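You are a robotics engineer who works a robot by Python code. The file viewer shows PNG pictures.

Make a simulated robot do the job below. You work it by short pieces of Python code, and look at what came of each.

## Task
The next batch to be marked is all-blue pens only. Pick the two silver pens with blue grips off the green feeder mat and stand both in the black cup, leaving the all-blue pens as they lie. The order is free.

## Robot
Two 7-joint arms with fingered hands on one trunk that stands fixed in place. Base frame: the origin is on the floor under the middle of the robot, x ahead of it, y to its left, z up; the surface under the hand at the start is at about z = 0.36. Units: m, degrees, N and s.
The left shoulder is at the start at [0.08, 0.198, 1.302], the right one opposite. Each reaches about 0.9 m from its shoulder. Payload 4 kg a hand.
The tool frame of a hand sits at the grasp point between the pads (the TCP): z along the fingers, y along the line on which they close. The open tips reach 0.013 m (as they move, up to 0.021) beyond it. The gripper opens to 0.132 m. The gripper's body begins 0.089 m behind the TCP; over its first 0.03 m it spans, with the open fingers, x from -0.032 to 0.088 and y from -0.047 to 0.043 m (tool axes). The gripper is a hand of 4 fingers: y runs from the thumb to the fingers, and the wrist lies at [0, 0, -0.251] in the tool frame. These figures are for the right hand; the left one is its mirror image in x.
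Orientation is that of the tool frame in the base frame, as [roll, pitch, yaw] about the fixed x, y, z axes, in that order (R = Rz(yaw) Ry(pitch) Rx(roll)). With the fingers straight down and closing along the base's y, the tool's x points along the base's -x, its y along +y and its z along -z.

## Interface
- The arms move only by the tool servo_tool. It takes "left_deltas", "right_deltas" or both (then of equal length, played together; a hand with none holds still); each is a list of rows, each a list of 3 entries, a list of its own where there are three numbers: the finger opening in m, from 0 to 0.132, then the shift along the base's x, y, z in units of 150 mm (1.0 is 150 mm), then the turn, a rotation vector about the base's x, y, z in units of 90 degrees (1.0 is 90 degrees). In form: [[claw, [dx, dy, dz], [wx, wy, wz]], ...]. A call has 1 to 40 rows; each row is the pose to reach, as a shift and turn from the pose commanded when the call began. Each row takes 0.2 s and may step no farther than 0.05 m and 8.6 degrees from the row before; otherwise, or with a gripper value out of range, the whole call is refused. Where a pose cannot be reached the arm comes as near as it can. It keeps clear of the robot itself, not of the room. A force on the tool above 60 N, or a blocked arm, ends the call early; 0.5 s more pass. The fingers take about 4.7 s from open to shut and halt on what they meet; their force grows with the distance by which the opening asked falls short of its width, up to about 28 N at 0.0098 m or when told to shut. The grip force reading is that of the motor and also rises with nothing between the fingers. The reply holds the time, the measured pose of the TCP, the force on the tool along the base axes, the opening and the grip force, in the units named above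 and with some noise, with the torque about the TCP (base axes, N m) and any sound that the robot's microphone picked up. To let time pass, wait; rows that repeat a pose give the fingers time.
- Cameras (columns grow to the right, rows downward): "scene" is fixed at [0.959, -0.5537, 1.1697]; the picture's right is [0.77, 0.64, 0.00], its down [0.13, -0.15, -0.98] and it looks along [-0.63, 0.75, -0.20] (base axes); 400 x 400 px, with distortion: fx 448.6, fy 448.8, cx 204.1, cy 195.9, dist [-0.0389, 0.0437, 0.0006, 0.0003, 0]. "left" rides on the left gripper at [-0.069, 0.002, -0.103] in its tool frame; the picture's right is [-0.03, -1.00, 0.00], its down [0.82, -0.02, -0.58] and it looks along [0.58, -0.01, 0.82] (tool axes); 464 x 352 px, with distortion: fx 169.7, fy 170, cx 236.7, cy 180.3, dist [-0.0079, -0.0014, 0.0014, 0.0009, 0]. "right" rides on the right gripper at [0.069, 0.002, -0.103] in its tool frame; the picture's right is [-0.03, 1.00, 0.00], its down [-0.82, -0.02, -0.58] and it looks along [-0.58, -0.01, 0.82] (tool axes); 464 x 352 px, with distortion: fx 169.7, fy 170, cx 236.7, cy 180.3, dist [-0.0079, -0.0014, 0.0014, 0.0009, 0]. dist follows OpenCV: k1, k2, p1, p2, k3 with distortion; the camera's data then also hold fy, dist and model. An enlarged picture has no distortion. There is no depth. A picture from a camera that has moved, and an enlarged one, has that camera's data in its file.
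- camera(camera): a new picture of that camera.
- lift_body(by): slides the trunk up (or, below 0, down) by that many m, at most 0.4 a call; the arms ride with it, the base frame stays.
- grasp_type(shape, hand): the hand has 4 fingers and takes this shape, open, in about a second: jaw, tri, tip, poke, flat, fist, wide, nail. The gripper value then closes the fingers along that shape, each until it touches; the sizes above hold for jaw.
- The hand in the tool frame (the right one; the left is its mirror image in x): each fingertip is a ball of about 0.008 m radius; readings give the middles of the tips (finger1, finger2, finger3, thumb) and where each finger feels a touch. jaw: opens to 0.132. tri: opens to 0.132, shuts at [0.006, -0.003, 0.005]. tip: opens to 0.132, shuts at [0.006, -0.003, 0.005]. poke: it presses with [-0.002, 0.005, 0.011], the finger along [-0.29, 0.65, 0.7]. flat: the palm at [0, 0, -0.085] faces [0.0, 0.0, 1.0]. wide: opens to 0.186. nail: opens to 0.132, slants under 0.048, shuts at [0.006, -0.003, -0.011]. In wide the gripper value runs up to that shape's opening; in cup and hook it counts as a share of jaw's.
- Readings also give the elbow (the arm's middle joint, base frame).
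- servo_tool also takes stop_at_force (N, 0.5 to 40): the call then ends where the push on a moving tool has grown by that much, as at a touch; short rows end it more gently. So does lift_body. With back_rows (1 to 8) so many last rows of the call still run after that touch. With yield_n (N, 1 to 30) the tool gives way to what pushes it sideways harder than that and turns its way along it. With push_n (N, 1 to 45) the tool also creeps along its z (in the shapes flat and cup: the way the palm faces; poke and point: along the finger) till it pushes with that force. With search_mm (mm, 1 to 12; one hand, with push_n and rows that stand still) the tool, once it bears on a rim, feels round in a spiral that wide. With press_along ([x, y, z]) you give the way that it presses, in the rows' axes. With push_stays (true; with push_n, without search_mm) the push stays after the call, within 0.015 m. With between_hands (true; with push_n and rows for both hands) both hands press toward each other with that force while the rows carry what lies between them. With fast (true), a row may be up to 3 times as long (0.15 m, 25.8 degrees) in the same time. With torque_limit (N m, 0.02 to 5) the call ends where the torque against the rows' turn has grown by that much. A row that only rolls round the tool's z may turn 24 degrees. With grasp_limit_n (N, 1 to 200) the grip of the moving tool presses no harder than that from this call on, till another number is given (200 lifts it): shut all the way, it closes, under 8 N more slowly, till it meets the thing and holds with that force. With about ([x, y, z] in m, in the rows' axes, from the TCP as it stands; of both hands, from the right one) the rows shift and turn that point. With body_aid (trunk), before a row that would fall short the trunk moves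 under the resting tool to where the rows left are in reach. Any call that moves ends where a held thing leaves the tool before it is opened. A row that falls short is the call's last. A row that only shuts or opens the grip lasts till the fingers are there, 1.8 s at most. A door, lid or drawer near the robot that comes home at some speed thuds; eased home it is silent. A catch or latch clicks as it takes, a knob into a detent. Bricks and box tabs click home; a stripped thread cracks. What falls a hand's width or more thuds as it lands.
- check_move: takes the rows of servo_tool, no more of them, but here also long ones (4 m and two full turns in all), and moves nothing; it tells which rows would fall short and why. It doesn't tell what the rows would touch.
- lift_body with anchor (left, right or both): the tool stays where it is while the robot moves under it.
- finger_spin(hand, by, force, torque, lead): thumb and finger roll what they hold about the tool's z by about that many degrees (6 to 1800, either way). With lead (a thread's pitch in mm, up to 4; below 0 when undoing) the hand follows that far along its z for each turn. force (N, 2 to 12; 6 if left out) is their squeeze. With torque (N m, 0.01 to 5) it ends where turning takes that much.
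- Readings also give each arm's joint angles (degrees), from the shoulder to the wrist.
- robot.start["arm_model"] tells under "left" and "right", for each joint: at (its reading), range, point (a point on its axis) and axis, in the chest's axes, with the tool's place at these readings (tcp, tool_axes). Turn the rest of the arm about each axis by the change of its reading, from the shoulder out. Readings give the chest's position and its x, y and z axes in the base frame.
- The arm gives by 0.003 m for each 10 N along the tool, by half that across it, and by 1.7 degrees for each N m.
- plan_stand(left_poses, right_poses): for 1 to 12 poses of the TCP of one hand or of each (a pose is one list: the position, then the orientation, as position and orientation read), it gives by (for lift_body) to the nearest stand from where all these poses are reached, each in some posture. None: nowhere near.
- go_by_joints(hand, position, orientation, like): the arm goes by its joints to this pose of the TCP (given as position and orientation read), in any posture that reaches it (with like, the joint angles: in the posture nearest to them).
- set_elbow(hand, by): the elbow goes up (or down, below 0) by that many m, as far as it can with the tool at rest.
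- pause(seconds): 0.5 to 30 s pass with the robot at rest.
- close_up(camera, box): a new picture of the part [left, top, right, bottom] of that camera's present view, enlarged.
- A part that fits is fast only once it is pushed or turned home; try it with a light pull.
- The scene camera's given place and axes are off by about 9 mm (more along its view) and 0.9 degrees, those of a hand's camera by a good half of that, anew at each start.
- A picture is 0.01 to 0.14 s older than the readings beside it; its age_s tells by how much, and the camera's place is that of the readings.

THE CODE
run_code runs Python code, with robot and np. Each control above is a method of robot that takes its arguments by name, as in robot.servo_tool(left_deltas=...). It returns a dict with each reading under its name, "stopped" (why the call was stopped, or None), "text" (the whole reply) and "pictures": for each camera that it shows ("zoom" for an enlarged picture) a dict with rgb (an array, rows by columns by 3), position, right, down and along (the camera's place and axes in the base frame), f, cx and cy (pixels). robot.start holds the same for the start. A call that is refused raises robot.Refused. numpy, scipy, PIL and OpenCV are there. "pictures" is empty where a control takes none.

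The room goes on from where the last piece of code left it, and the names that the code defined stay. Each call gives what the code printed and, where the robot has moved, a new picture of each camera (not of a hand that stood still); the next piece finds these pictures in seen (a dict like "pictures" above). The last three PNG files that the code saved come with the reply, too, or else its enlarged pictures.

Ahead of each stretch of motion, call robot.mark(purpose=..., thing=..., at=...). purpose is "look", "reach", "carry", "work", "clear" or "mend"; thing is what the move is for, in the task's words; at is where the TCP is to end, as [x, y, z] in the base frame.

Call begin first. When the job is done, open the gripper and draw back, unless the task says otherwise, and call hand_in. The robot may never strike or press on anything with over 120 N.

Request:
begin()

```text
The code runs in /workdir/runs/start0.
time_s: 0.0
left_position: [0.5666, 0.2587, 1.1077]
left_orientation: [179.9, 0.1, 179.9]
left_contact_force: [-0.2, 0.3, 0.3]
left_wrist_torque: [0.0, -0.01, 0.01]
left_finger_gap: 0.1319
left_finger_force: 0.1
left_shape: jaw
left_fingertips: [[-0.0181, 0.0734, 0.0054], [0.0185, 0.0739, 0.0053], [0.0181, -0.0739, 0.0052], [-0.018, -0.0742, 0.005]]
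left_joint angles: [7.2, 22.1, 93.4, 2.1, 71.5, -161.0, 154.3]
left_elbow: [0.2739, 0.2238, 1.2488]
right_position: [0.5715, -0.2758, 1.107]
right_orientation: [-180.0, -0.1, -179.9]
right_contact_force: [0.4, -0.1, 0.3]
right_wrist_torque: [-0.01, 0.0, 0.0]
right_finger_gap: 0.1319
right_finger_force: 0.0
right_shape: jaw
right_fingertips: [[0.0179, 0.0747, 0.0048], [-0.018, 0.0739, 0.005], [-0.0172, -0.0739, 0.005], [0.0183, -0.0743, 0.0051]]
right_joint angles: [9.0, 24.2, 89.1, 4.9, 105.7, 164.0, 6.7]
right_elbow: [0.2861, -0.2292, 1.2485]
trunk travel left (down, up): [-0.712, 0.128]
chest position: [0.0041, -0.0002, 1.3009]
chest axes: [[1.0, -0.0002, -0.003], [0.0002, 1.0, 0.0001], [0.003, -0.0001, 1.0]]
at 0 s; pictures: scene, right, left
```

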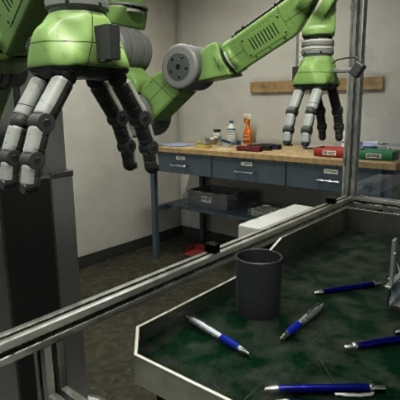

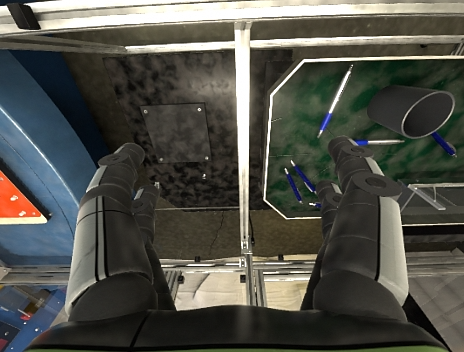

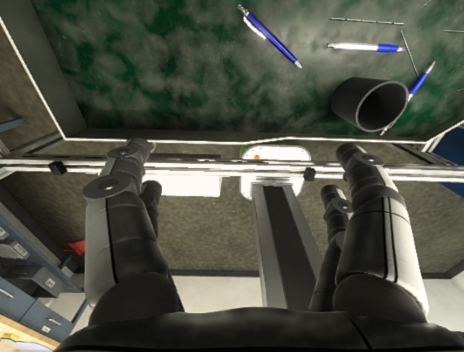

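```python
from PIL import Image
import json
for k,v in robot.start.items():
    if k not in('pictures','text'): print(k, v)
for c,p in robot.start['pictures'].items():
    print(c,{k:v for k,v in p.items() if k!='rgb'})
z1=robot.close_up(camera='scene',box=[130,200,400,400])
z2=robot.close_up(camera='right',box=[260,40,464,230])
z3=robot.close_up(camera='left',box=[220,0,464,180])
for z in (z1,z2,z3): print({k:(v if k!='rgb' else v.shape) for k,v in z['pictures']['zoom'].items()})
```

```text
stopped None
time_s 0.0
left_position [0.5666, 0.2587, 1.1077]
left_orientation [179.9, 0.1, 179.9]
left_contact_force [-0.2, 0.3, 0.3]
left_wrist_torque [0.0, -0.01, 0.01]
left_finger_gap 0.1319
left_finger_force 0.1
left_shape jaw
left_fingertips [[-0.0181, 0.0734, 0.0054], [0.0185, 0.0739, 0.0053], [0.0181, -0.0739, 0.0052], [-0.018, -0.0742, 0.005]]
left_joint angles [7.2, 22.1, 93.4, 2.1, 71.5, -161.0, 154.3]
left_elbow [0.2739, 0.2238, 1.2488]
right_position [0.5715, -0.2758, 1.107]
right_orientation [-180.0, -0.1, -179.9]
right_contact_force [0.4, -0.1, 0.3]
right_wrist_torque [-0.01, 0.0, 0.0]
right_finger_gap 0.1319
right_finger_force 0.0
right_shape jaw
right_fingertips [[0.0179, 0.0747, 0.0048], [-0.018, 0.0739, 0.005], [-0.0172, -0.0739, 0.005], [0.0183, -0.0743, 0.0051]]
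right_joint angles [9.0, 24.2, 89.1, 4.9, 105.7, 164.0, 6.7]
right_elbow [0.2861, -0.2292, 1.2485]
trunk travel left (down, up) [-0.712, 0.128]
chest position [0.0041, -0.0002, 1.3009]
chest axes [[1.0, -0.0002, -0.003], [0.0002, 1.0, 0.0001], [0.003, -0.0001, 1.0]]
arm_model {'left': {'at': [7.18, 22.09, 93.42, 2.07, 71.47, -161.04, 154.26], 'range': [[-107.0, 107.0], [-66.0, 124.0], [-26.0, 95.0], [2.0, 147.0], [-164.0, 164.0], [-164.0, 164.0], [-172.0, 172.0]], 'point': [[0.0757, 0.1976, 0.1004], [0.0761, 0.1976, 0.0004], [0.1392, 0.2055, -0.1551], [0.2738, 0.2225, -0.0498], [0.3762, 0.2354, -0.0362], [0.5584, 0.2584, 0.0604], [0.5589, 0.2585, -0.0096]], 'axis': [[-0.003, 0.0001, 1.0], [0.1251, -0.9921, 0.0004], [0.1251, -0.9921, 0.0004], [0.1251, -0.9921, 0.0004], [-0.878, -0.1109, -0.4656], [-0.784, -0.376, 0.4938], [-0.0073, -0.0016, 1.0]], 'slides': [False, False, False, False, False, False, False], 'tcp': [0.5602, 0.2588, -0.191], 'tool_axes': [[-1.0, 0.0011, -0.0073], [0.0011, 1.0, 0.0016], [0.0073, 0.0016, -1.0]]}, 'right': {'at': [9.02, 24.21, 89.06, 4.92, 105.72, 164.02, 6.69], 'range': [[-107.0, 107.0], [-66.0, 124.0], [-26.0, 95.0], [2.0, 147.0], [-164.0, 164.0], [-164.0, 164.0], [-172.0, 172.0]], 'point': [[0.0757, -0.1974, 0.1004], [0.0761, -0.1975, 0.0004], [0.1445, -0.2083, -0.1526], [0.2825, -0.2302, -0.0527], [0.3843, -0.2464, -0.038], [0.5646, -0.275, 0.0605], [0.565, -0.275, -0.0095]], 'axis': [[0.003, -0.0001, -1.0], [-0.1568, -0.9876, -0.0004], [-0.1568, -0.9876, -0.0004], [-0.1568, -0.9876, -0.0004], [0.869, -0.1381, 0.4751], [0.8626, 0.1008, -0.4958], [0.0051, 0.0002, -1.0]], 'slides': [False, False, False, False, False, False, False], 'tcp': [0.5659, -0.275, -0.1908], 'tool_axes': [[-1.0, 0.0003, -0.0051], [0.0003, 1.0, 0.0002], [0.0051, 0.0002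, -1.0]]}}
scene {'position': array([ 0.959 , -0.5537,  1.1697]), 'right': array([0.7679, 0.6406, 0.    ]), 'down': array([ 0.1258, -0.1508, -0.9805]), 'along': array([-0.6281,  0.7529, -0.1963]), 'f': 448.6, 'cx': 204.1, 'cy': 195.9, 'fy': 448.8, 'dist': array([-0.0389,  0.0437,  0.0006,  0.0003,  0.    ]), 'model': 'radial', 'age_s': 0.021}
right {'position': array([ 0.5045, -0.2726,  1.2103]), 'right': array([2.560e-02, 9.997e-01, 9.000e-04]), 'down': array([ 0.8163, -0.0215,  0.5772]), 'along': array([ 0.577 , -0.0141, -0.8166]), 'f': 169.7, 'cx': 236.7, 'cy': 180.3, 'fy': 170.0, 'dist': array([-0.0079, -0.0014,  0.0014,  0.0009,  0.    ]), 'model': 'radial', 'age_s': 0.029}
left {'position': array([0.6384, 0.2606, 1.2096]), 'right': array([ 0.0237, -0.9997, -0.0021]), 'down': array([-0.8177, -0.0206,  0.5753]), 'along': array([-0.5752, -0.0119, -0.818 ]), 'f': 169.7, 'cx': 236.7, 'cy': 180.3, 'fy': 170.0, 'dist': array([-0.0079, -0.0014,  0.0014,  0.0009,  0.    ]), 'model': 'radial', 'age_s': 0.05}
{'position': array([ 0.959 , -0.5537,  1.1697]), 'right': array([0.7679, 0.6406, 0.    ]), 'down': array([ 0.1258, -0.1508, -0.9805]), 'along': array([-0.6281,  0.7529, -0.1963]), 'f': 659.7, 'cx': 109.7, 'cy': 96.4, 'age_s': 0.021, 'rgb': (400, 400, 3)}
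{'position': array([ 0.5045, -0.2726,  1.2103]), 'right': array([2.560e-02, 9.997e-01, 9.000e-04]), 'down': array([ 0.8163, -0.0215,  0.5772]), 'along': array([ 0.577 , -0.0141, -0.8166]), 'f': 308.4, 'cx': 6.6, 'cy': 263.5, 'age_s': 0.029, 'rgb': (354, 464, 3)}
{'position': array([0.6384, 0.2606, 1.2096]), 'right': array([ 0.0237, -0.9997, -0.0021]), 'down': array([-0.8177, -0.0206,  0.5753]), 'along': array([-0.5752, -0.0119, -0.818 ]), 'f': 310.9, 'cx': 31.2, 'cy': 349.8, 'age_s': 0.05, 'rgb': (354, 464, 3)}
at 0 s; pictures: 002_zoom.png, 003_zoom.png, 004_zoom.png
```

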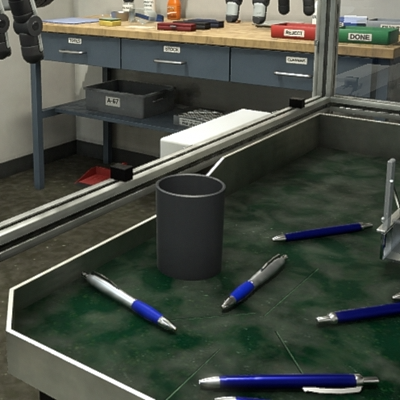

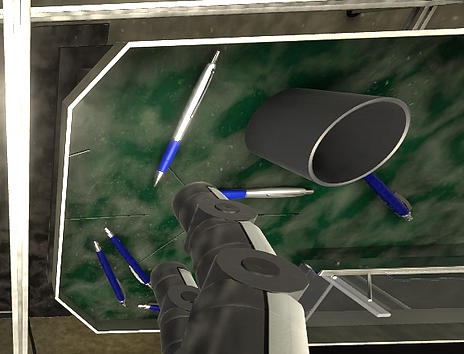

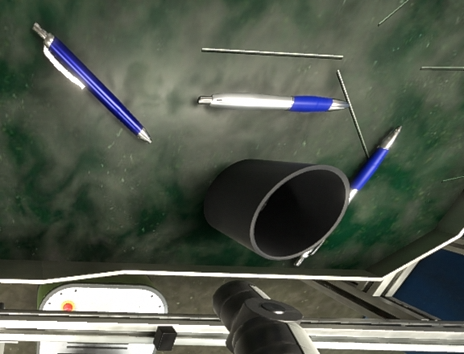

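```python
import cv2
def ray(p,u,v):
    fy=p.get('fy',p['f'])
    if 'dist' in p and p['dist'] is not None:
        K=np.array([[p['f'],0,p['cx']],[0,fy,p['cy']],[0,0,1]])
        x,y=cv2.undistortPoints(np.array([[[u,v]]],float),K,np.array(p['dist'],float))[0,0]
    else:
        x,y=(u-p['cx'])/p['f'],(v-p['cy'])/fy
    d=np.array(p['along'])+x*np.array(p['right'])+y*np.array(p['down'])
    return np.array(p['position']),d/np.linalg.norm(d)
def onz(p,u,v,z):
    o,d=ray(p,u,v); return o+d*(z-o[2])/d[2]
def tri(*obs):
    A=np.zeros((3,3));b=np.zeros(3);rs=[]
    for p,u,v in obs:
        o,d=ray(p,u,v);M=np.eye(3)-np.outer(d,d);A+=M;b+=M@o;rs.append((o,M))
    X=np.linalg.solve(A,b)
    return X.round(4),[round(float(np.linalg.norm(M@(X-o))),4) for o,M in rs]
def proj(p,X):
    d=np.array(X)-p['position'];z=d@p['along']
    x,y=d@p['right']/z,d@p['down']/z
    if 'dist' in p:
        k1,k2,p1,p2,k3=p['dist'];r=x*x+y*y;s=1+k1*r+k2*r*r
        x,y=x*s+2*p1*x*y+p2*(r+2*x*x),y*s+p1*(r+2*y*y)+2*p2*x*y
    return np.array([p['cx']+p['f']*x,p['cy']+p.get('fy',p['f'])*y])
def zoom(c,box):
    return robot.close_up(camera=c,box=box)['pictures']['zoom']
def save(p,name,s=2,grid=True):
    im=cv2.resize(np.ascontiguousarray(p['rgb']),None,fx=s,fy=s,interpolation=cv2.INTER_CUBIC)
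    if grid:
        h,w=p['rgb'].shape[:2]
        for u in range(0,w,50):
            x=int((u+.5)*s);cv2.line(im,(x,0),(x,8),(255,255,0),1);cv2.putText(im,str(u),(x+2,20),0,.4,(255,255,0),1)
        for v in range(0,h,50):
            y=int((v+.5)*s);cv2.line(im,(0,y),(8,y),(255,255,0),1);cv2.putText(im,str(v),(10,y+4),0,.4,(255,255,0),1)
    Image.fromarray(im).save(name)
zs=zoom('scene',[175,230,335,390]);zr=zoom('right',[305,50,460,170]);zl=zoom('left',[310,25,450,145])
save(zs,'zs.png');save(zr,'zr.png');save(zl,'zl.png')
for z in (zs,zr,zl):print(z['rgb'].shape)
```

```text
(400, 400, 3)
(354, 464, 3)
(354, 464, 3)
at 0 s; pictures: zs.png, zr.png, zl.png
```

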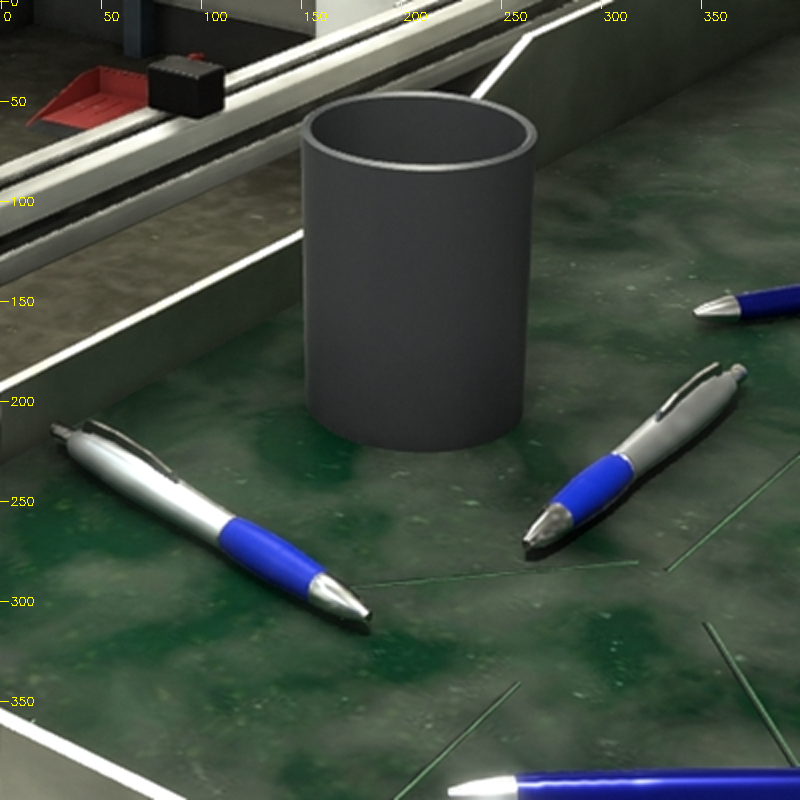

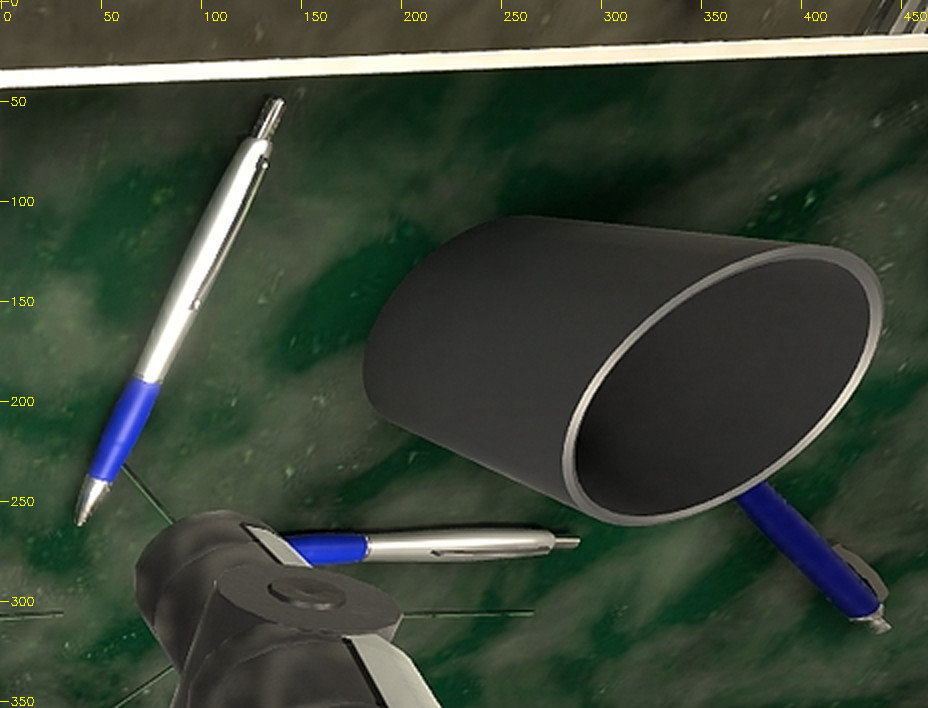

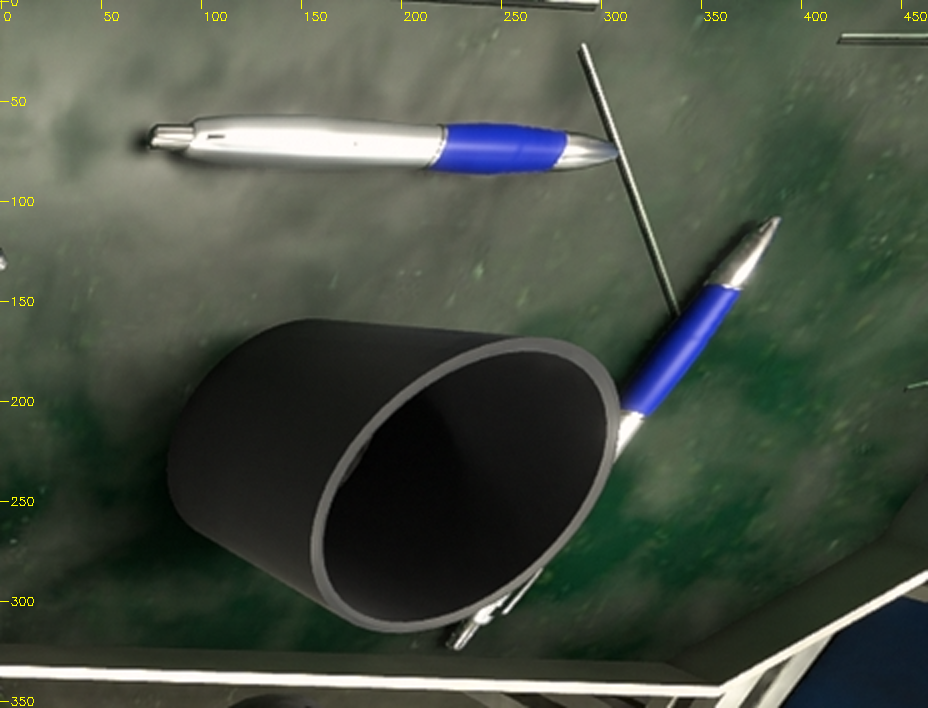

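```python
def O(p,x,y,s=2): return (p,(x+.5)/s-.5,(y+.5)/s-.5)
pts={
'A_tip':[O(zs,371,617),O(zr,79,525),O(zl,779,217)],
'A_end':[O(zs,53,428),O(zr,278,100),O(zl,452,646)],
'A_g1':[O(zs,316,586),O(zr,101,479),O(zl,724,286)],
'A_g2':[O(zs,229,531),O(zr,147,380),O(zl,630,413)],
'B_tip':[O(zs,526,545),O(zl,620,152)],
'B_end':[O(zs,742,370),O(zr,580,542),O(zl,151,137)],
'B_g2':[O(zs,620,464),O(zr,367,546),O(zl,440,147)],
'cup':[O(zs,419,130),O(zr,723,385),O(zl,465,485)],
}
for k,o in pts.items():
    print(k,tri(*o), 'rl',tri(*o[1:]) if len(o)==3 else '')
# rim fit
rim={'s':(zs,[(302,131),(537,134),(420,170),(420,92),(350,162),(490,163),(350,100),(490,101)]),
'r':(zr,[(563,460),(580,508),(640,526),(740,496),(830,424),(883,310),(860,262),(805,246),(700,283),(620,352)]),
'l':(zl,[(311,550),(335,610),(400,633),(500,598),(580,520),(620,420),(590,358),(530,337),(430,368),(350,445)])}
from scipy.optimize import least_squares
def res(q,keys):
    r=[]
    for k in keys:
        p,l=rim[k]
        for x,y in l:
            X=onz(*O(p,x,y),q[2]); r.append((np.hypot(X[0]-q[0],X[1]-q[1])-q[3])*(0.3 if k=='s' else 1))
    return r
for keys in('srl','rl'):
    s=least_squares(res,[.5,0,.95,.04],args=(keys,));print(keys,s.x,np.abs(s.fun).max())
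save(robot.start['pictures']['scene'],'s.png');save(robot.start['pictures']['right'],'r.png');save(robot.start['pictures']['left'],'l.png')
```

```text
A_tip (array([ 0.6519, -0.0921,  0.842 ]), [0.0012, 0.0003, 0.0012]) rl (array([ 0.6513, -0.0925,  0.8424]), [0.0005, 0.0005])
A_end (array([ 0.5132, -0.0637,  0.841 ]), [0.0017, 0.0012, 0.0012]) rl (array([ 0.5137, -0.0633,  0.8397]), [0.0006, 0.0006])
A_g1 (array([ 0.633 , -0.0884,  0.842 ]), [0.0005, 0.0007, 0.0005]) rl (array([ 0.6332, -0.0883,  0.8416]), [0.0005, 0.0005])
A_g2 (array([ 0.5965, -0.081 ,  0.8423]), [0.0007, 0.0011, 0.0008]) rl (array([ 0.5968, -0.081 ,  0.8415]), [0.0008, 0.0008])
B_tip (array([ 0.6658, -0.0327,  0.8429]), [0.0007, 0.0007]) rl 
B_end (array([0.6649, 0.1092, 0.8444]), [0.0017, 0.0019, 0.0004]) rl (array([0.6646, 0.1086, 0.843 ]), [0.0008, 0.0008])
B_g2 (array([0.6646, 0.0237, 0.8449]), [0.0017, 0.0019, 0.001]) rl (array([0.6638, 0.0229, 0.8448]), [0.0012, 0.0012])
cup (array([0.5842, 0.0346, 0.9299]), [0.0019, 0.0034, 0.0037]) rl (array([0.5844, 0.0343, 0.928 ]), [0.0032, 0.0032])
srl [0.58452544 0.03472123 0.92989952 0.03743603] 0.0026841075376725517
rl [0.58471536 0.0345868  0.92898756 0.03748204] 0.0008008532993147577
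at 0 s; pictures: s.png, r.png, l.png
```

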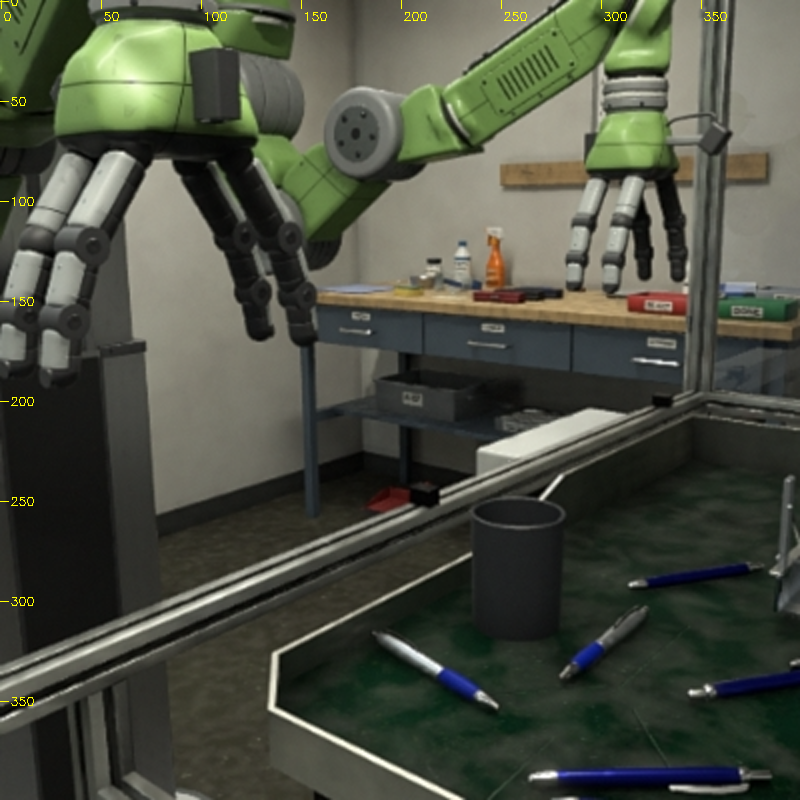

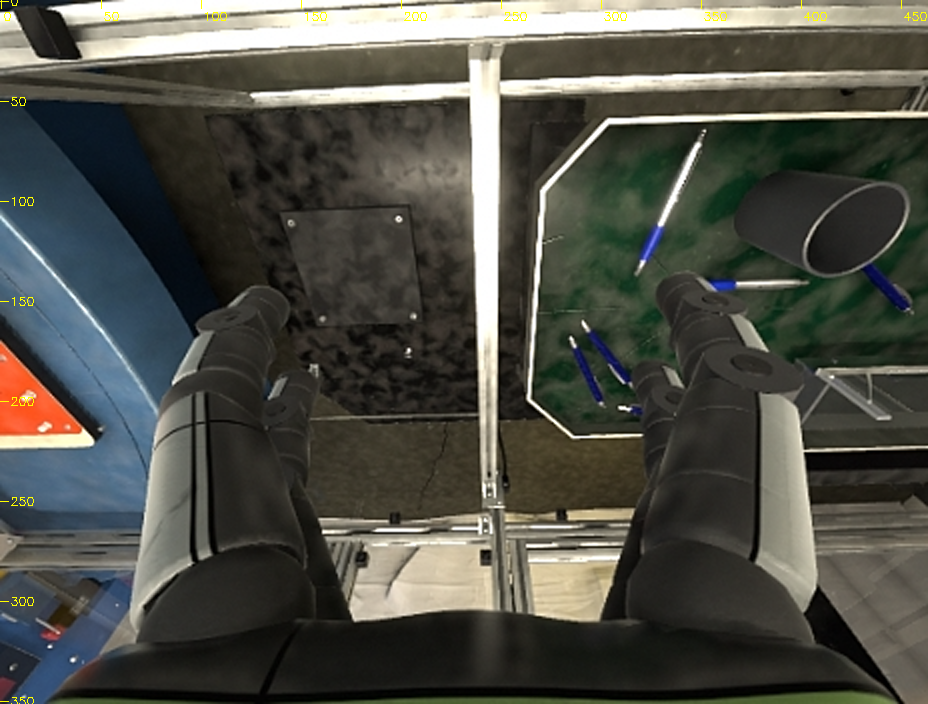

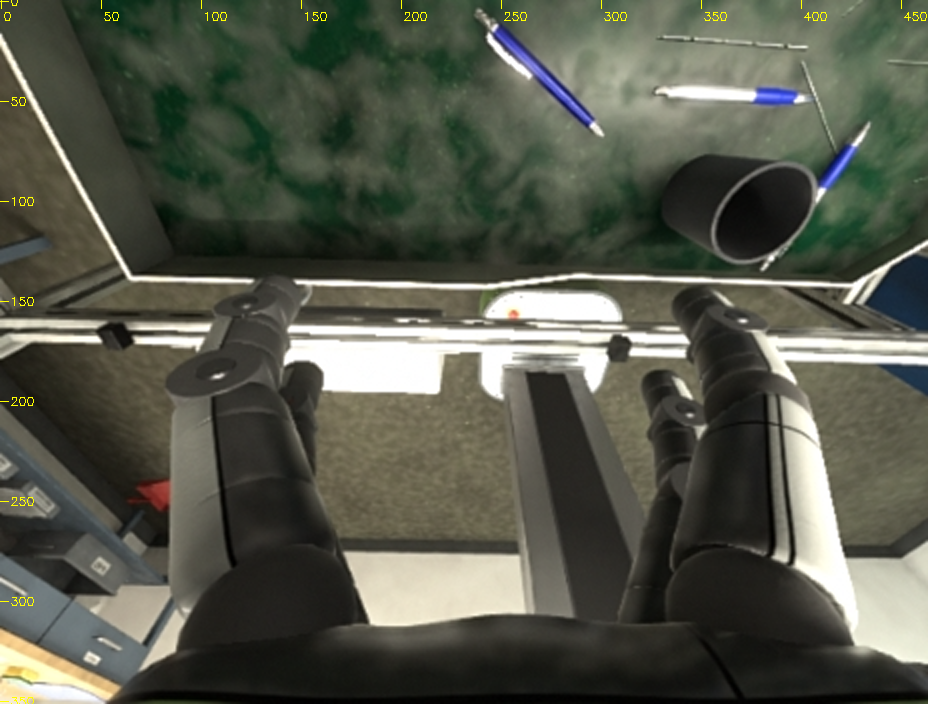

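```python
S,Rr,L=[robot.start['pictures'][k] for k in('scene','right','left')]
print('blk1',tri(O(S,425,494),O(L,619,349)))
print('blk2',tri(O(S,662,401),O(L,116,336)))
print('tray c1',tri(O(S,276,655),O(Rr,608,121),O(L,851,285)))
print('tray c2',tri(O(S,272,708),O(Rr,541,190)))
print('blue1 tip',tri(O(S,629,585),O(L,603,136)))
print('blue1 end',tri(O(S,763,567),O(L,478,11),O(Rr,911,312)))
for n,(x,y) in dict(b2=(583,321),b2e=(632,388),b3=(572,337),b3e=(604,408),b4=(618,408)).items(): print(n,onz(*O(Rr,x,y),0.842).round(3))
za=zoom('scene',[300,200,400,400]);zb=zoom('right',[364,150,464,250]);zc=zoom('scene',[0,0,200,200])
save(za,'za.png');save(zb,'zb.png');save(zc,'zc.png')
```

```text
blk1 (array([0.4386, 0.0976, 0.9006]), [0.0024, 0.0024])
blk2 (array([0.4448, 0.6303, 0.9084]), [0.0052, 0.0052])
tray c1 (array([ 0.5051, -0.158 ,  0.8575]), [0.0006, 0.0011, 0.0008])
tray c2 (array([ 0.5584, -0.2106,  0.8598]), [0.0005, 0.0005])
blue1 tip (array([0.6317, 0.1453, 0.8455]), [0.0005, 0.0005])
blue1 end (array([0.7085, 0.2607, 0.8431]), [0.0034, 0.0021, 0.0047])
b2 [ 0.708 -0.144  0.842]
b2e [ 0.817 -0.058  0.842]
b3 [ 0.731 -0.154  0.842]
b3e [ 0.854 -0.09   0.842]
b4 [ 0.855 -0.069  0.842]
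at 0 s; pictures: za.png, zb.png, zc.png
```

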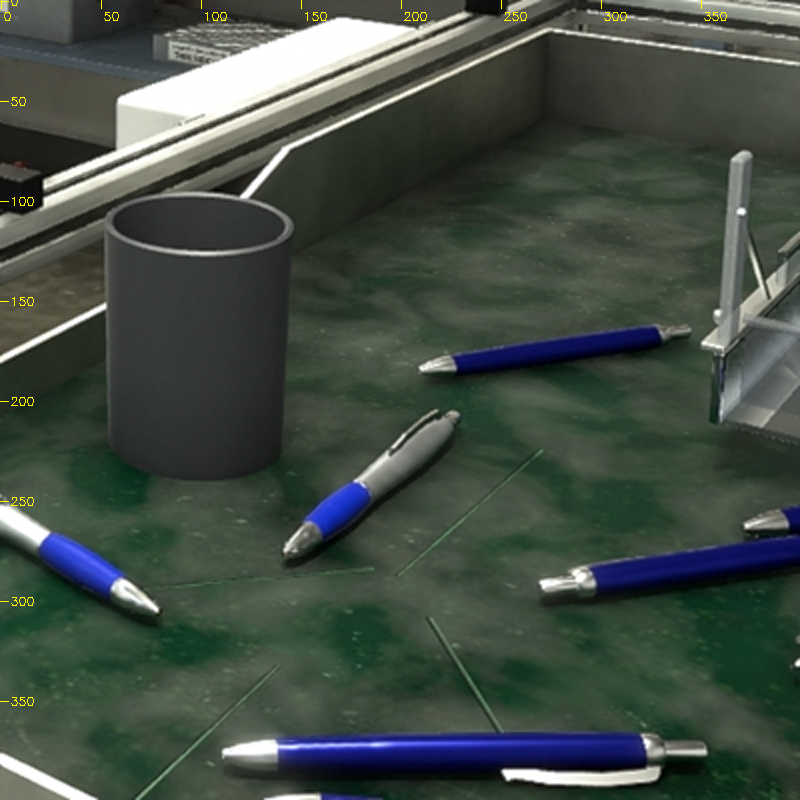

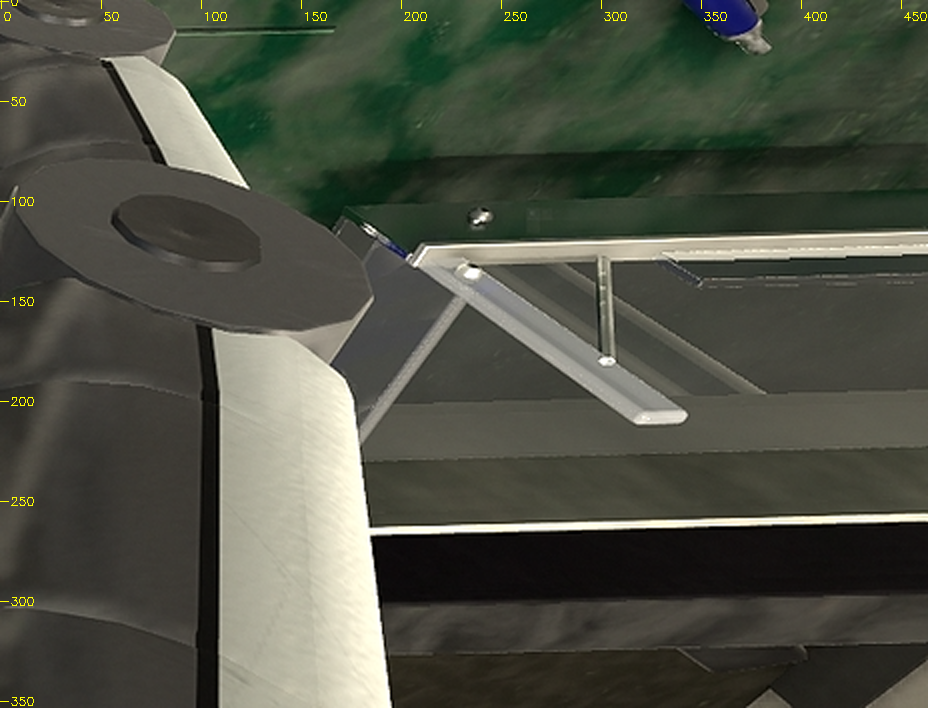

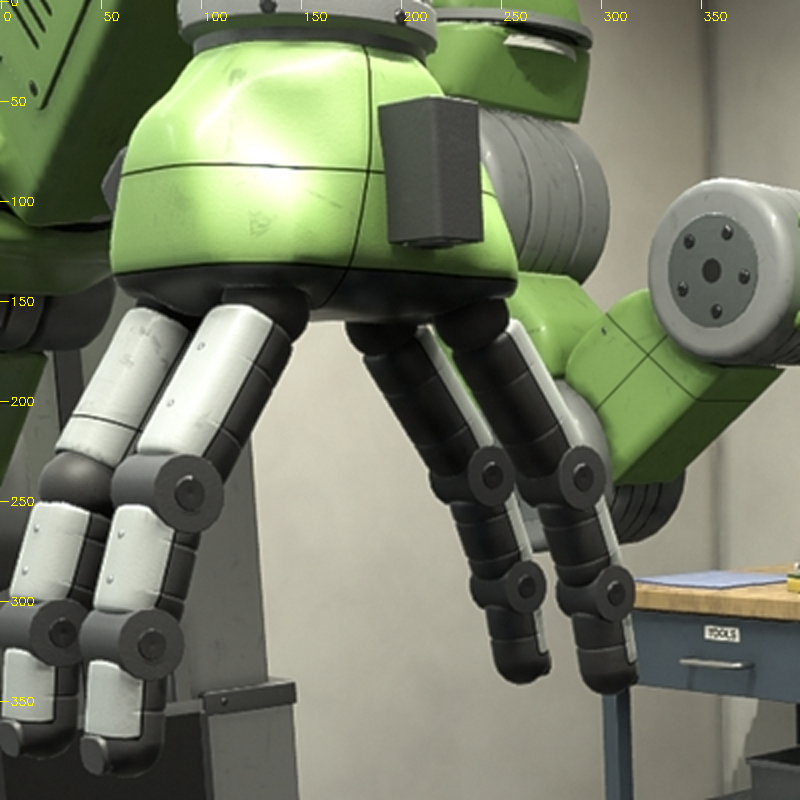

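```python
print('lever top',tri(O(za,741,156),O(zb,661,415)))
print('hopper corner',tri(O(za,703,346),O(zb,422,243)))
from scipy.spatial.transform import Rotation as Rot, Slerp
AM=robot.start['arm_model']
chest_p=np.array(robot.start['chest position']);chest_R=np.array(robot.start['chest axes']).T
def fk(h,q,cp=None):
    m=AM[h];R=np.eye(3);t=np.zeros(3);P=[]
    cp=chest_p if cp is None else cp
    for i in range(7):
        a=np.array(m['axis'][i]);a=a/np.linalg.norm(a);p=np.array(m['point'][i])
        P.append(cp+chest_R@(R@p+t))
        Ri=Rot.from_rotvec(a*np.radians(q[i]-m['at'][i])).as_matrix()
        t=R@(p-Ri@p)+t;R=R@Ri
    return cp+chest_R@(R@np.array(m['tcp'])+t),chest_R@R@np.array(m['tool_axes']).T,np.array(P)
def ik(h,p,R,q0,cp=None,w=2e-5):
    rg=np.array(AM[h]['range']);q0=np.clip(np.array(q0,float),rg[:,0]+.01,rg[:,1]-.01)
    def f(q):
        a,b,_=fk(h,q,cp);return np.r_[a-p,0.2*Rot.from_matrix(b@R.T).as_rotvec(),w*(q-q0)]
    s=least_squares(f,q0,bounds=(rg[:,0],rg[:,1]));return s.x,np.linalg.norm(s.fun[:6])
for h in('left','right'):
    a,b,P=fk(h,robot.start[h+'_joint angles']);print(a,Rot.from_matrix(b).as_euler('xyz',degrees=True));print(P.round(3))
def frame(z,x):
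    z=np.array(z,float);z/=np.linalg.norm(z);x=np.array(x,float);x-=z*(x@z);x/=np.linalg.norm(x);return np.c_[x,np.cross(z,x),z]
def eul(R):return Rot.from_matrix(R).as_euler('xyz',degrees=True)
def graspR(d,tilt,h='right'):
    d=np.array(d,float);d/=np.linalg.norm(d);t=np.radians(tilt)
    return frame(np.array([0,0,-1])*np.cos(t)+d*np.sin(t),-d if h=='right' else d)
def placeR(az,el,h='right'):
    a,e=np.radians([az,el]);return frame([np.cos(a)*np.cos(e),np.sin(a)*np.cos(e),-np.sin(e)],[0,0,1 if h=='right' else -1])
def track(h,poses,q,n=8,cp=None,show=True):
    for (p0,R0),(p1,R1) in zip(poses[:-1],poses[1:]):
        sl=Slerp([0,1],Rot.from_matrix([R0,R1]));em=0;dq=0
        for s in np.linspace(0,1,n+1)[1:]:
            q2,e=ik(h,np.array(p0)*(1-s)+np.array(p1)*s,sl(s).as_matrix(),q,cp);em=max(e,em);dq=max(dq,np.abs(q2-q).max());q=q2
        if show:print('  ',np.round(p1,3),q.round(0),'err',round(em,4),'dq',round(dq),'elb',fk(h,q,cp)[2][[2,3,5]].round(2).tolist())
    return q
dA=np.array([0.1387,-0.0284,0]);dB=np.array([0.001,-0.142,0])
q0=np.array(robot.start['right_joint angles']);p0,R0,_=fk('right',q0)
for tilt in(0,30):
  for az in(60,90):
    print(tilt,az)
    RA,RB,RP=graspR(dA,tilt),graspR(dB,tilt),placeR(az,tilt+15)
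    track('right',[(p0,R0),([.555,-.072,.84],RA),([.555,-.072,.95],RA),([.585,.035,1.07],RP),([.585,.045,.96],RP),([.585,0,1.03],RP),([.665,.07,1.0],RB),([.665,.07,.84],RB),([.665,.07,1.0],RB),([.585,.035,1.07],RP),([.585,.045,.96],RP)],q0)
```

```text
lever top (array([0.7599, 0.1408, 0.9669]), [0.0031, 0.0031])
hopper corner (array([0.7541, 0.1323, 0.8905]), [0.0029, 0.0029])
[0.56393225 0.25843475 1.10833327] [179.9579197    0.28459785 179.99135193]
[[0.08  0.197 1.401]
 [0.08  0.197 1.301]
 [0.143 0.205 1.145]
 [0.278 0.222 1.25 ]
 [0.38  0.235 1.264]
 [0.563 0.258 1.36 ]
 [0.563 0.258 1.29 ]]
[ 0.56934249 -0.27526665  1.10848612] [-1.79980990e+02  1.29456389e-01  1.79981896e+02]
[[ 0.08  -0.198  1.401]
 [ 0.08  -0.198  1.301]
 [ 0.148 -0.208  1.148]
 [ 0.286 -0.23   1.247]
 [ 0.388 -0.247  1.262]
 [ 0.569 -0.275  1.36 ]
 [ 0.569 -0.275  1.29 ]]
0 60
   [ 0.555 -0.072  0.84 ] [-15.  11.  40.  52. 134. 129.  70.] err 0.0 dq 9 elb [[0.11, -0.19, 1.14], [0.26, -0.15, 1.06], [0.55, -0.07, 1.09]]
   [ 0.555 -0.072  0.95 ] [-15.   9.  61.  43. 118. 150.  54.] err 0.0 dq 3 elb [[0.11, -0.19, 1.14], [0.27, -0.15, 1.11], [0.55, -0.07, 1.2]]
   [0.585 0.035 1.07 ] [ -6.  39. -12. 118. 164. 146. 172.] err 0.1156 dq 33 elb [[0.19, -0.19, 1.17], [0.29, -0.17, 1.04], [0.5, -0.15, 1.27]]
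   [0.585 0.045 0.96 ] [-10.  32. -12. 112. 164. 134. 172.] err 0.1415 dq 1 elb [[0.17, -0.18, 1.16], [0.26, -0.17, 1.01], [0.51, -0.13, 1.19]]
   [0.585 0.    1.03 ] [ -3.  35. -12. 118. 164. 144. 172.] err 0.1384 dq 1 elb [[0.18, -0.19, 1.16], [0.27, -0.19, 1.02], [0.49, -0.17, 1.24]]
   [0.665 0.07  1.   ] [-25.  83. -15.  29. 139. 120. 163.] err 0.0886 dq 33 elb [[0.23, -0.13, 1.28], [0.39, -0.06, 1.25], [0.66, 0.07, 1.25]]
   [0.665 0.07  0.84 ] [-24.  67. -12.  29. 152.  96. 172.] err 0.0233 dq 8 elb [[0.22, -0.14, 1.23], [0.37, -0.07, 1.17], [0.64, 0.05, 1.1]]
   [0.665 0.07  1.   ] [-25.  90. -13.  10. 146. 106. 170.] err 0.018 dq 7 elb [[0.23, -0.13, 1.3], [0.39, -0.06, 1.3], [0.67, 0.07, 1.25]]
   [0.585 0.035 1.07 ] [ -6.  39. -12. 118. 164. 146. 172.] err 0.1156 dq 83 elb [[0.19, -0.19, 1.17], [0.29, -0.17, 1.04], [0.5, -0.15, 1.27]]
   [0.585 0.045 0.96 ] [-10.  32. -12. 112. 164. 134. 172.] err 0.1415 dq 1 elb [[0.17, -0.18, 1.16], [0.26, -0.17, 1.01], [0.51, -0.13, 1.19]]
0 90
   [ 0.555 -0.072  0.84 ] [-15.  11.  40.  52. 134. 129.  70.] err 0.0 dq 9 elb [[0.11, -0.19, 1.14], [0.26, -0.15, 1.06], [0.55, -0.07, 1.09]]
   [ 0.555 -0.072  0.95 ] [-15.   9.  61.  43. 118. 150.  54.] err 0.0 dq 3 elb [[0.11, -0.19, 1.14], [0.27, -0.15, 1.11], [0.55, -0.07, 1.2]]
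   [0.585 0.035 1.07 ] [ -3.  51. -12.  89. 164. 164. 138.] err 0.0979 dq 33 elb [[0.21, -0.19, 1.19], [0.34, -0.18, 1.09], [0.61, -0.17, 1.24]]
   [0.585 0.045 0.96 ] [ -2.  48. -12.  73. 164. 164. 119.] err 0.1191 dq 2 elb [[0.21, -0.19, 1.19], [0.33, -0.19, 1.07], [0.63, -0.18, 1.14]]
   [0.585 0.    1.03 ] [  1.  49. -12.  83. 164. 164. 129.] err 0.1152 dq 1 elb [[0.21, -0.2, 1.19], [0.34, -0.2, 1.08], [0.62, -0.21, 1.2]]
   [0.665 0.07  1.   ] [-25.  83. -14.  29. 139. 120. 163.] err 0.072 dq 26 elb [[0.23, -0.13, 1.28], [0.39, -0.06, 1.25], [0.66, 0.07, 1.25]]
   [0.665 0.07  0.84 ] [-24.  67. -12.  29. 152.  96. 172.] err 0.0233 dq 8 elb [[0.22, -0.14, 1.23], [0.37, -0.07, 1.17], [0.64, 0.05, 1.1]]
   [0.665 0.07  1.   ] [-25.  90. -13.  10. 146. 106. 170.] err 0.018 dq 7 elb [[0.23, -0.13, 1.3], [0.39, -0.06, 1.3], [0.67, 0.07, 1.25]]
   [0.585 0.035 1.07 ] [ -3.  51. -12.  89. 164. 164. 138.] err 0.0979 dq 74 elb [[0.21, -0.19, 1.19], [0.34, -0.18, 1.09], [0.61, -0.17, 1.24]]
   [0.585 0.045 0.96 ] [ -2.  48. -12.  73. 164. 164. 119.] err 0.1191 dq 2 elb [[0.21, -0.19, 1.19], [0.33, -0.19, 1.07], [0.63, -0.18, 1.14]]
30 60
   [ 0.555 -0.072  0.84 ] [-23. -12.  43.  76. 134.  97.  94.] err 0.0 dq 17 elb [[0.05, -0.21, 1.14], [0.15, -0.17, 1.01], [0.43, -0.05, 1.06]]
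   [ 0.555 -0.072  0.95 ] [-23. -13.  57.  78. 124. 118.  80.] err 0.0 dq 3 elb [[0.04, -0.21, 1.14], [0.17, -0.16, 1.04], [0.43, -0.05, 1.17]]
   [0.585 0.035 1.07 ] [-11.  43. -12. 113. 146. 155. 172.] err 0.0347 dq 48 elb [[0.19, -0.18, 1.18], [0.31, -0.15, 1.05], [0.51, -0.11, 1.28]]
   [0.585 0.045 0.96 ] [-10.  35. -12. 103. 164. 133. 172.] err 0.0617 dq 4 elb [[0.18, -0.18, 1.16], [0.27, -0.16, 1.02], [0.54, -0.12, 1.17]]
   [0.585 0.    1.03 ] [ -6.  38. -12. 112. 157. 146. 172.] err 0.0583 dq 2 elb [[0.18, -0.19, 1.17], [0.29, -0.18, 1.03], [0.52, -0.15, 1.23]]
   [0.665 0.07  1.   ] [-34.  84. -12.  19. 113. 121. 169.] err 0.0387 dq 27 elb [[0.22, -0.1, 1.28], [0.36, -0.01, 1.26], [0.61, 0.16, 1.23]]
   [0.665 0.07  0.84 ] [-33.  64. -12.  33. 123. 107. 172.] err 0.0678 dq 3 elb [[0.21, -0.12, 1.23], [0.34, -0.03, 1.15], [0.59, 0.13, 1.09]]
   [0.665 0.07  1.   ] [-34.  84. -12.  19. 113. 121. 169.] err 0.062 dq 3 elb [[0.22, -0.1, 1.28], [0.36, -0.01, 1.26], [0.61, 0.16, 1.23]]
   [0.585 0.035 1.07 ] [-11.  43. -12. 113. 146. 155. 172.] err 0.0347 dq 35 elb [[0.19, -0.18, 1.18], [0.31, -0.15, 1.05], [0.51, -0.11, 1.28]]
   [0.585 0.045 0.96 ] [-10.  35. -12. 103. 164. 133. 172.] err 0.0617 dq 4 elb [[0.18, -0.18, 1.16], [0.27, -0.16, 1.02], [0.54, -0.12, 1.17]]
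30 90
   [ 0.555 -0.072  0.84 ] [-23. -12.  43.  76. 134.  97.  94.] err 0.0 dq 17 elb [[0.05, -0.21, 1.14], [0.15, -0.17, 1.01], [0.43, -0.05, 1.06]]
   [ 0.555 -0.072  0.95 ] [-23. -13.  57.  78. 124. 118.  80.] err 0.0 dq 3 elb [[0.04, -0.21, 1.14], [0.17, -0.16, 1.04], [0.43, -0.05, 1.17]]
   [0.585 0.035 1.07 ] [ -7.  49. -11.  94. 164. 154. 150.] err 0.0052 dq 51 elb [[0.21, -0.18, 1.19], [0.33, -0.17, 1.08], [0.59, -0.14, 1.25]]
   [0.585 0.045 0.96 ] [-10.  43. -12.  89. 164. 141. 151.] err 0.0326 dq 2 elb [[0.19, -0.18, 1.18], [0.31, -0.16, 1.05], [0.59, -0.11, 1.17]]
   [0.585 0.    1.03 ] [ -3.  45. -12.  94. 164. 154. 144.] err 0.0294 dq 2 elb [[0.2, -0.19, 1.18], [0.32, -0.19, 1.06], [0.59, -0.17, 1.22]]
   [0.665 0.07  1.   ] [-34.  84. -12.  19. 113. 121. 169.] err 0.0387 dq 25 elb [[0.22, -0.1, 1.28], [0.36, -0.01, 1.26], [0.61, 0.16, 1.23]]
   [0.665 0.07  0.84 ] [-33.  64. -12.  33. 123. 107. 172.] err 0.0678 dq 3 elb [[0.21, -0.12, 1.23], [0.34, -0.03, 1.15], [0.59, 0.13, 1.09]]
   [0.665 0.07  1.   ] [-34.  84. -12.  19. 113. 121. 169.] err 0.062 dq 3 elb [[0.22, -0.1, 1.28], [0.36, -0.01, 1.26], [0.61, 0.16, 1.23]]
   [0.585 0.035 1.07 ] [ -7.  49. -12.  94. 164. 154. 150.] err 0.0179 dq 37 elb [[0.21, -0.18, 1.19], [0.33, -0.17, 1.08], [0.59, -0.14, 1.25]]
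   [0.585 0.045 0.96 ] [-10.  43. -12.  89. 164. 141. 151.] err 0.0326 dq 2 elb [[0.19, -0.18, 1.18], [0.31, -0.16, 1.05], [0.59, -0.11, 1.17]]
at 0 s; pictures: none, as the robot has not moved
```

```python
import time
def rv(a,t):
    K=np.array([[0,-a[2],a[1]],[a[2],0,-a[0]],[-a[1],a[0],0]]);return np.eye(3)+np.sin(t)*K+(1-np.cos(t))*K@K
MM={h:dict(ax=np.array([np.array(a)/np.linalg.norm(a) for a in AM[h]['axis']]),pt=np.array(AM[h]['point']),at=np.array(AM[h]['at']),rg=np.array(AM[h]['range']),tcp=np.array(AM[h]['tcp']),TA=np.array(AM[h]['tool_axes']).T) for h in AM}
def fkj(h,q,dz=0):
    m=MM[h];R=chest_R.copy();t=chest_p+[0,0,dz];P=[];A=[]
    for i in range(7):
        p=m['pt'][i];P.append(R@p+t);A.append(R@m['ax'][i])
        Ri=rv(m['ax'][i],np.radians(q[i]-m['at'][i]));t=R@(p-Ri@p)+t;R=R@Ri
    X=R@m['tcp']+t;P=np.array(P);A=np.array(A)
    return X,R@m['TA'],P,np.r_[np.cross(A,X-P).T,0.2*A.T]
def ik2(h,p,R,q,dz=0,it=25,mar=2):
    q=np.array(q,float);rg=MM[h]['rg'];lo,hi=rg[:,0]+mar,rg[:,1]-mar
    for _ in range(it):
        X,Rm,P,J=fkj(h,q,dz);e=np.r_[p-X,0.2*Rot.from_matrix(R@Rm.T).as_rotvec()]
        if np.linalg.norm(e)<2e-4:break
        for k in range(3):
            d=np.degrees(J.T@np.linalg.solve(J@J.T+1e-5*np.eye(6),e))
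            bad=((q<=lo)&(d<0))|((q>=hi)&(d>0))
            if not bad.any():break
            J[:,bad]=0
        d*=min(1,10/np.abs(d).max());q=np.clip(q+d,lo,hi)
    return q,np.linalg.norm(e)
def tr(h,poses,q,dz=0,n=8):
    Q=[];E=[];T=0
    for (p0,R0),(p1,R1) in zip(poses[:-1],poses[1:]):
        sl=Slerp([0,1],Rot.from_matrix([R0,R1]));em=0
        for s in np.linspace(0,1,n+1)[1:]:
            q2,e=ik2(h,np.array(p0)*(1-s)+np.array(p1)*s,sl(s).as_matrix(),q,dz);em=max(e,em);T+=np.abs(q2-q).max();q=q2
            if em>0.01:return None
        Q.append(q);E.append(em)
    return np.array(Q),max(E),T
t0=time.time()
gp={'A':np.array([.555,-.072,.84]),'B':np.array([.665,.067,.84])};dd={'A':dA,'B':dB}
FL=np.diag([-1,-1,1.])
for h in('right','left'):
  q0=np.array(robot.start[h+'_joint angles']);p0,R0,_=fk(h,q0)
  for pen in'AB':
    for flip in(0,1):
      for tilt in(0,30):
        F=FL if flip else np.eye(3)
        RG=graspR(dd[pen],tilt,h)@F;g=gp[pen];up=g+[0,0,.12]
        r=tr(h,[(p0,R0),(up,RG),(g,RG),(up,RG)],q0)
        if r is None:print(h,pen,flip,tilt,'no grasp');continue
        ok=[]
        for az in range(-180,180,30):
            RP=placeR(az,tilt+20,h)@F
            r2=tr(h,[(up,RG),([.585,.035,1.05],RP),([.585,.035,.96],RP)],r[0][-1])
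            if r2 is not None:ok.append((az,round(r2[2])))
        print(h,pen,flip,tilt,r[0][1].round(0),ok)
print(time.time()-t0)
```

```text
right A 0 0 [-15.  13.  36.  56. 132. 131.  69.] [(-60, 137), (-30, 115)]
right A 0 30 [-23.  -9.  36.  81. 133.  99.  93.] [(-90, 201), (-60, 136), (-30, 156), (120, 97)]
right A 1 0 [-15.   5.  73.  11. 146. 108. -98.] []
right A 1 30 [-23. -27.  76.  45. 138.  83. -77.] [(0, 183), (30, 155), (120, 117)]
right B 0 0 no grasp
right B 0 30 no grasp
right B 1 0 no grasp
right B 1 30 no grasp
left A 0 0 no grasp
left A 0 30 no grasp
left A 1 0 [ -30.   26.   38.   30.   38. -115.  146.] [(0, 213), (30, 168), (60, 134)]
left A 1 30 [-35.  -4.  43.  63.  15. -89. 140.] [(0, 194), (30, 156), (60, 112), (90, 93)]
left B 0 0 no grasp
left B 0 30 no grasp
left B 1 0 [ -13.   56.   -4.   36.   34. -108.   47.] [(-60, 196), (-30, 178), (0, 132), (30, 95), (60, 84)]
left B 1 30 [  -0.   49.    5.   32.   62. -103.   30.] [(-60, 145), (-30, 127), (0, 104), (30, 81), (60, 75), (90, 74)]
1.3740198612213135
at 0 s; pictures: none, as the robot has not moved
```

```python
robot.mark(purpose='reach',thing='silver pen with blue grip behind the cup',at=[0.665,0.07,0.84])
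r=robot.grasp_type(shape='nail',hand='left');print(r['text'])
z=zoom('scene',[270,40,380,150]);save(z,'h.png')
```

```text
time_s: 0.9
left_position: [0.5666, 0.2589, 1.108]
left_orientation: [179.9, 0.0, 179.9]
left_contact_force: [-0.2, -0.9, -1.2]
left_wrist_torque: [0.0, 0.02, 0.0]
left_finger_gap: 0.1319
left_finger_force: 0.1
left_shape: nail
left_fingertips: [[-0.0181, 0.0734, 0.0054], [0.0185, 0.0739, 0.0053], [0.0181, -0.0739, 0.0052], [-0.018, -0.0742, 0.005]]
left_joint angles: [7.2, 22.3, 93.4, 1.9, 71.5, -161.1, 154.3]
left_elbow: [0.2779, 0.221, 1.2517]
right_position: [0.5715, -0.2756, 1.1073]
right_orientation: [-180.0, -0.1, -179.9]
right_contact_force: [-0.4, -0.2, 0.5]
right_wrist_torque: [0.01, -0.05, -0.01]
right_finger_gap: 0.1319
right_finger_force: 0.1
right_shape: jaw
right_fingertips: [[0.0179, 0.0747, 0.0048], [-0.018, 0.0739, 0.005], [-0.0172, -0.0739, 0.005], [0.0183, -0.0743, 0.0051]]
right_joint angles: [9.0, 24.4, 89.0, 4.8, 105.7, 164.1, 6.7]
right_elbow: [0.2875, -0.2305, 1.2501]
trunk travel left (down, up): [-0.712, 0.128]
chest position: [0.004, -0.0002, 1.3009]
chest axes: [[1.0, 0.0, -0.003], [0.0, 1.0, 0.0001], [0.003, -0.0001, 1.0]]
at 1 s; pictures: scene, h.png
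```

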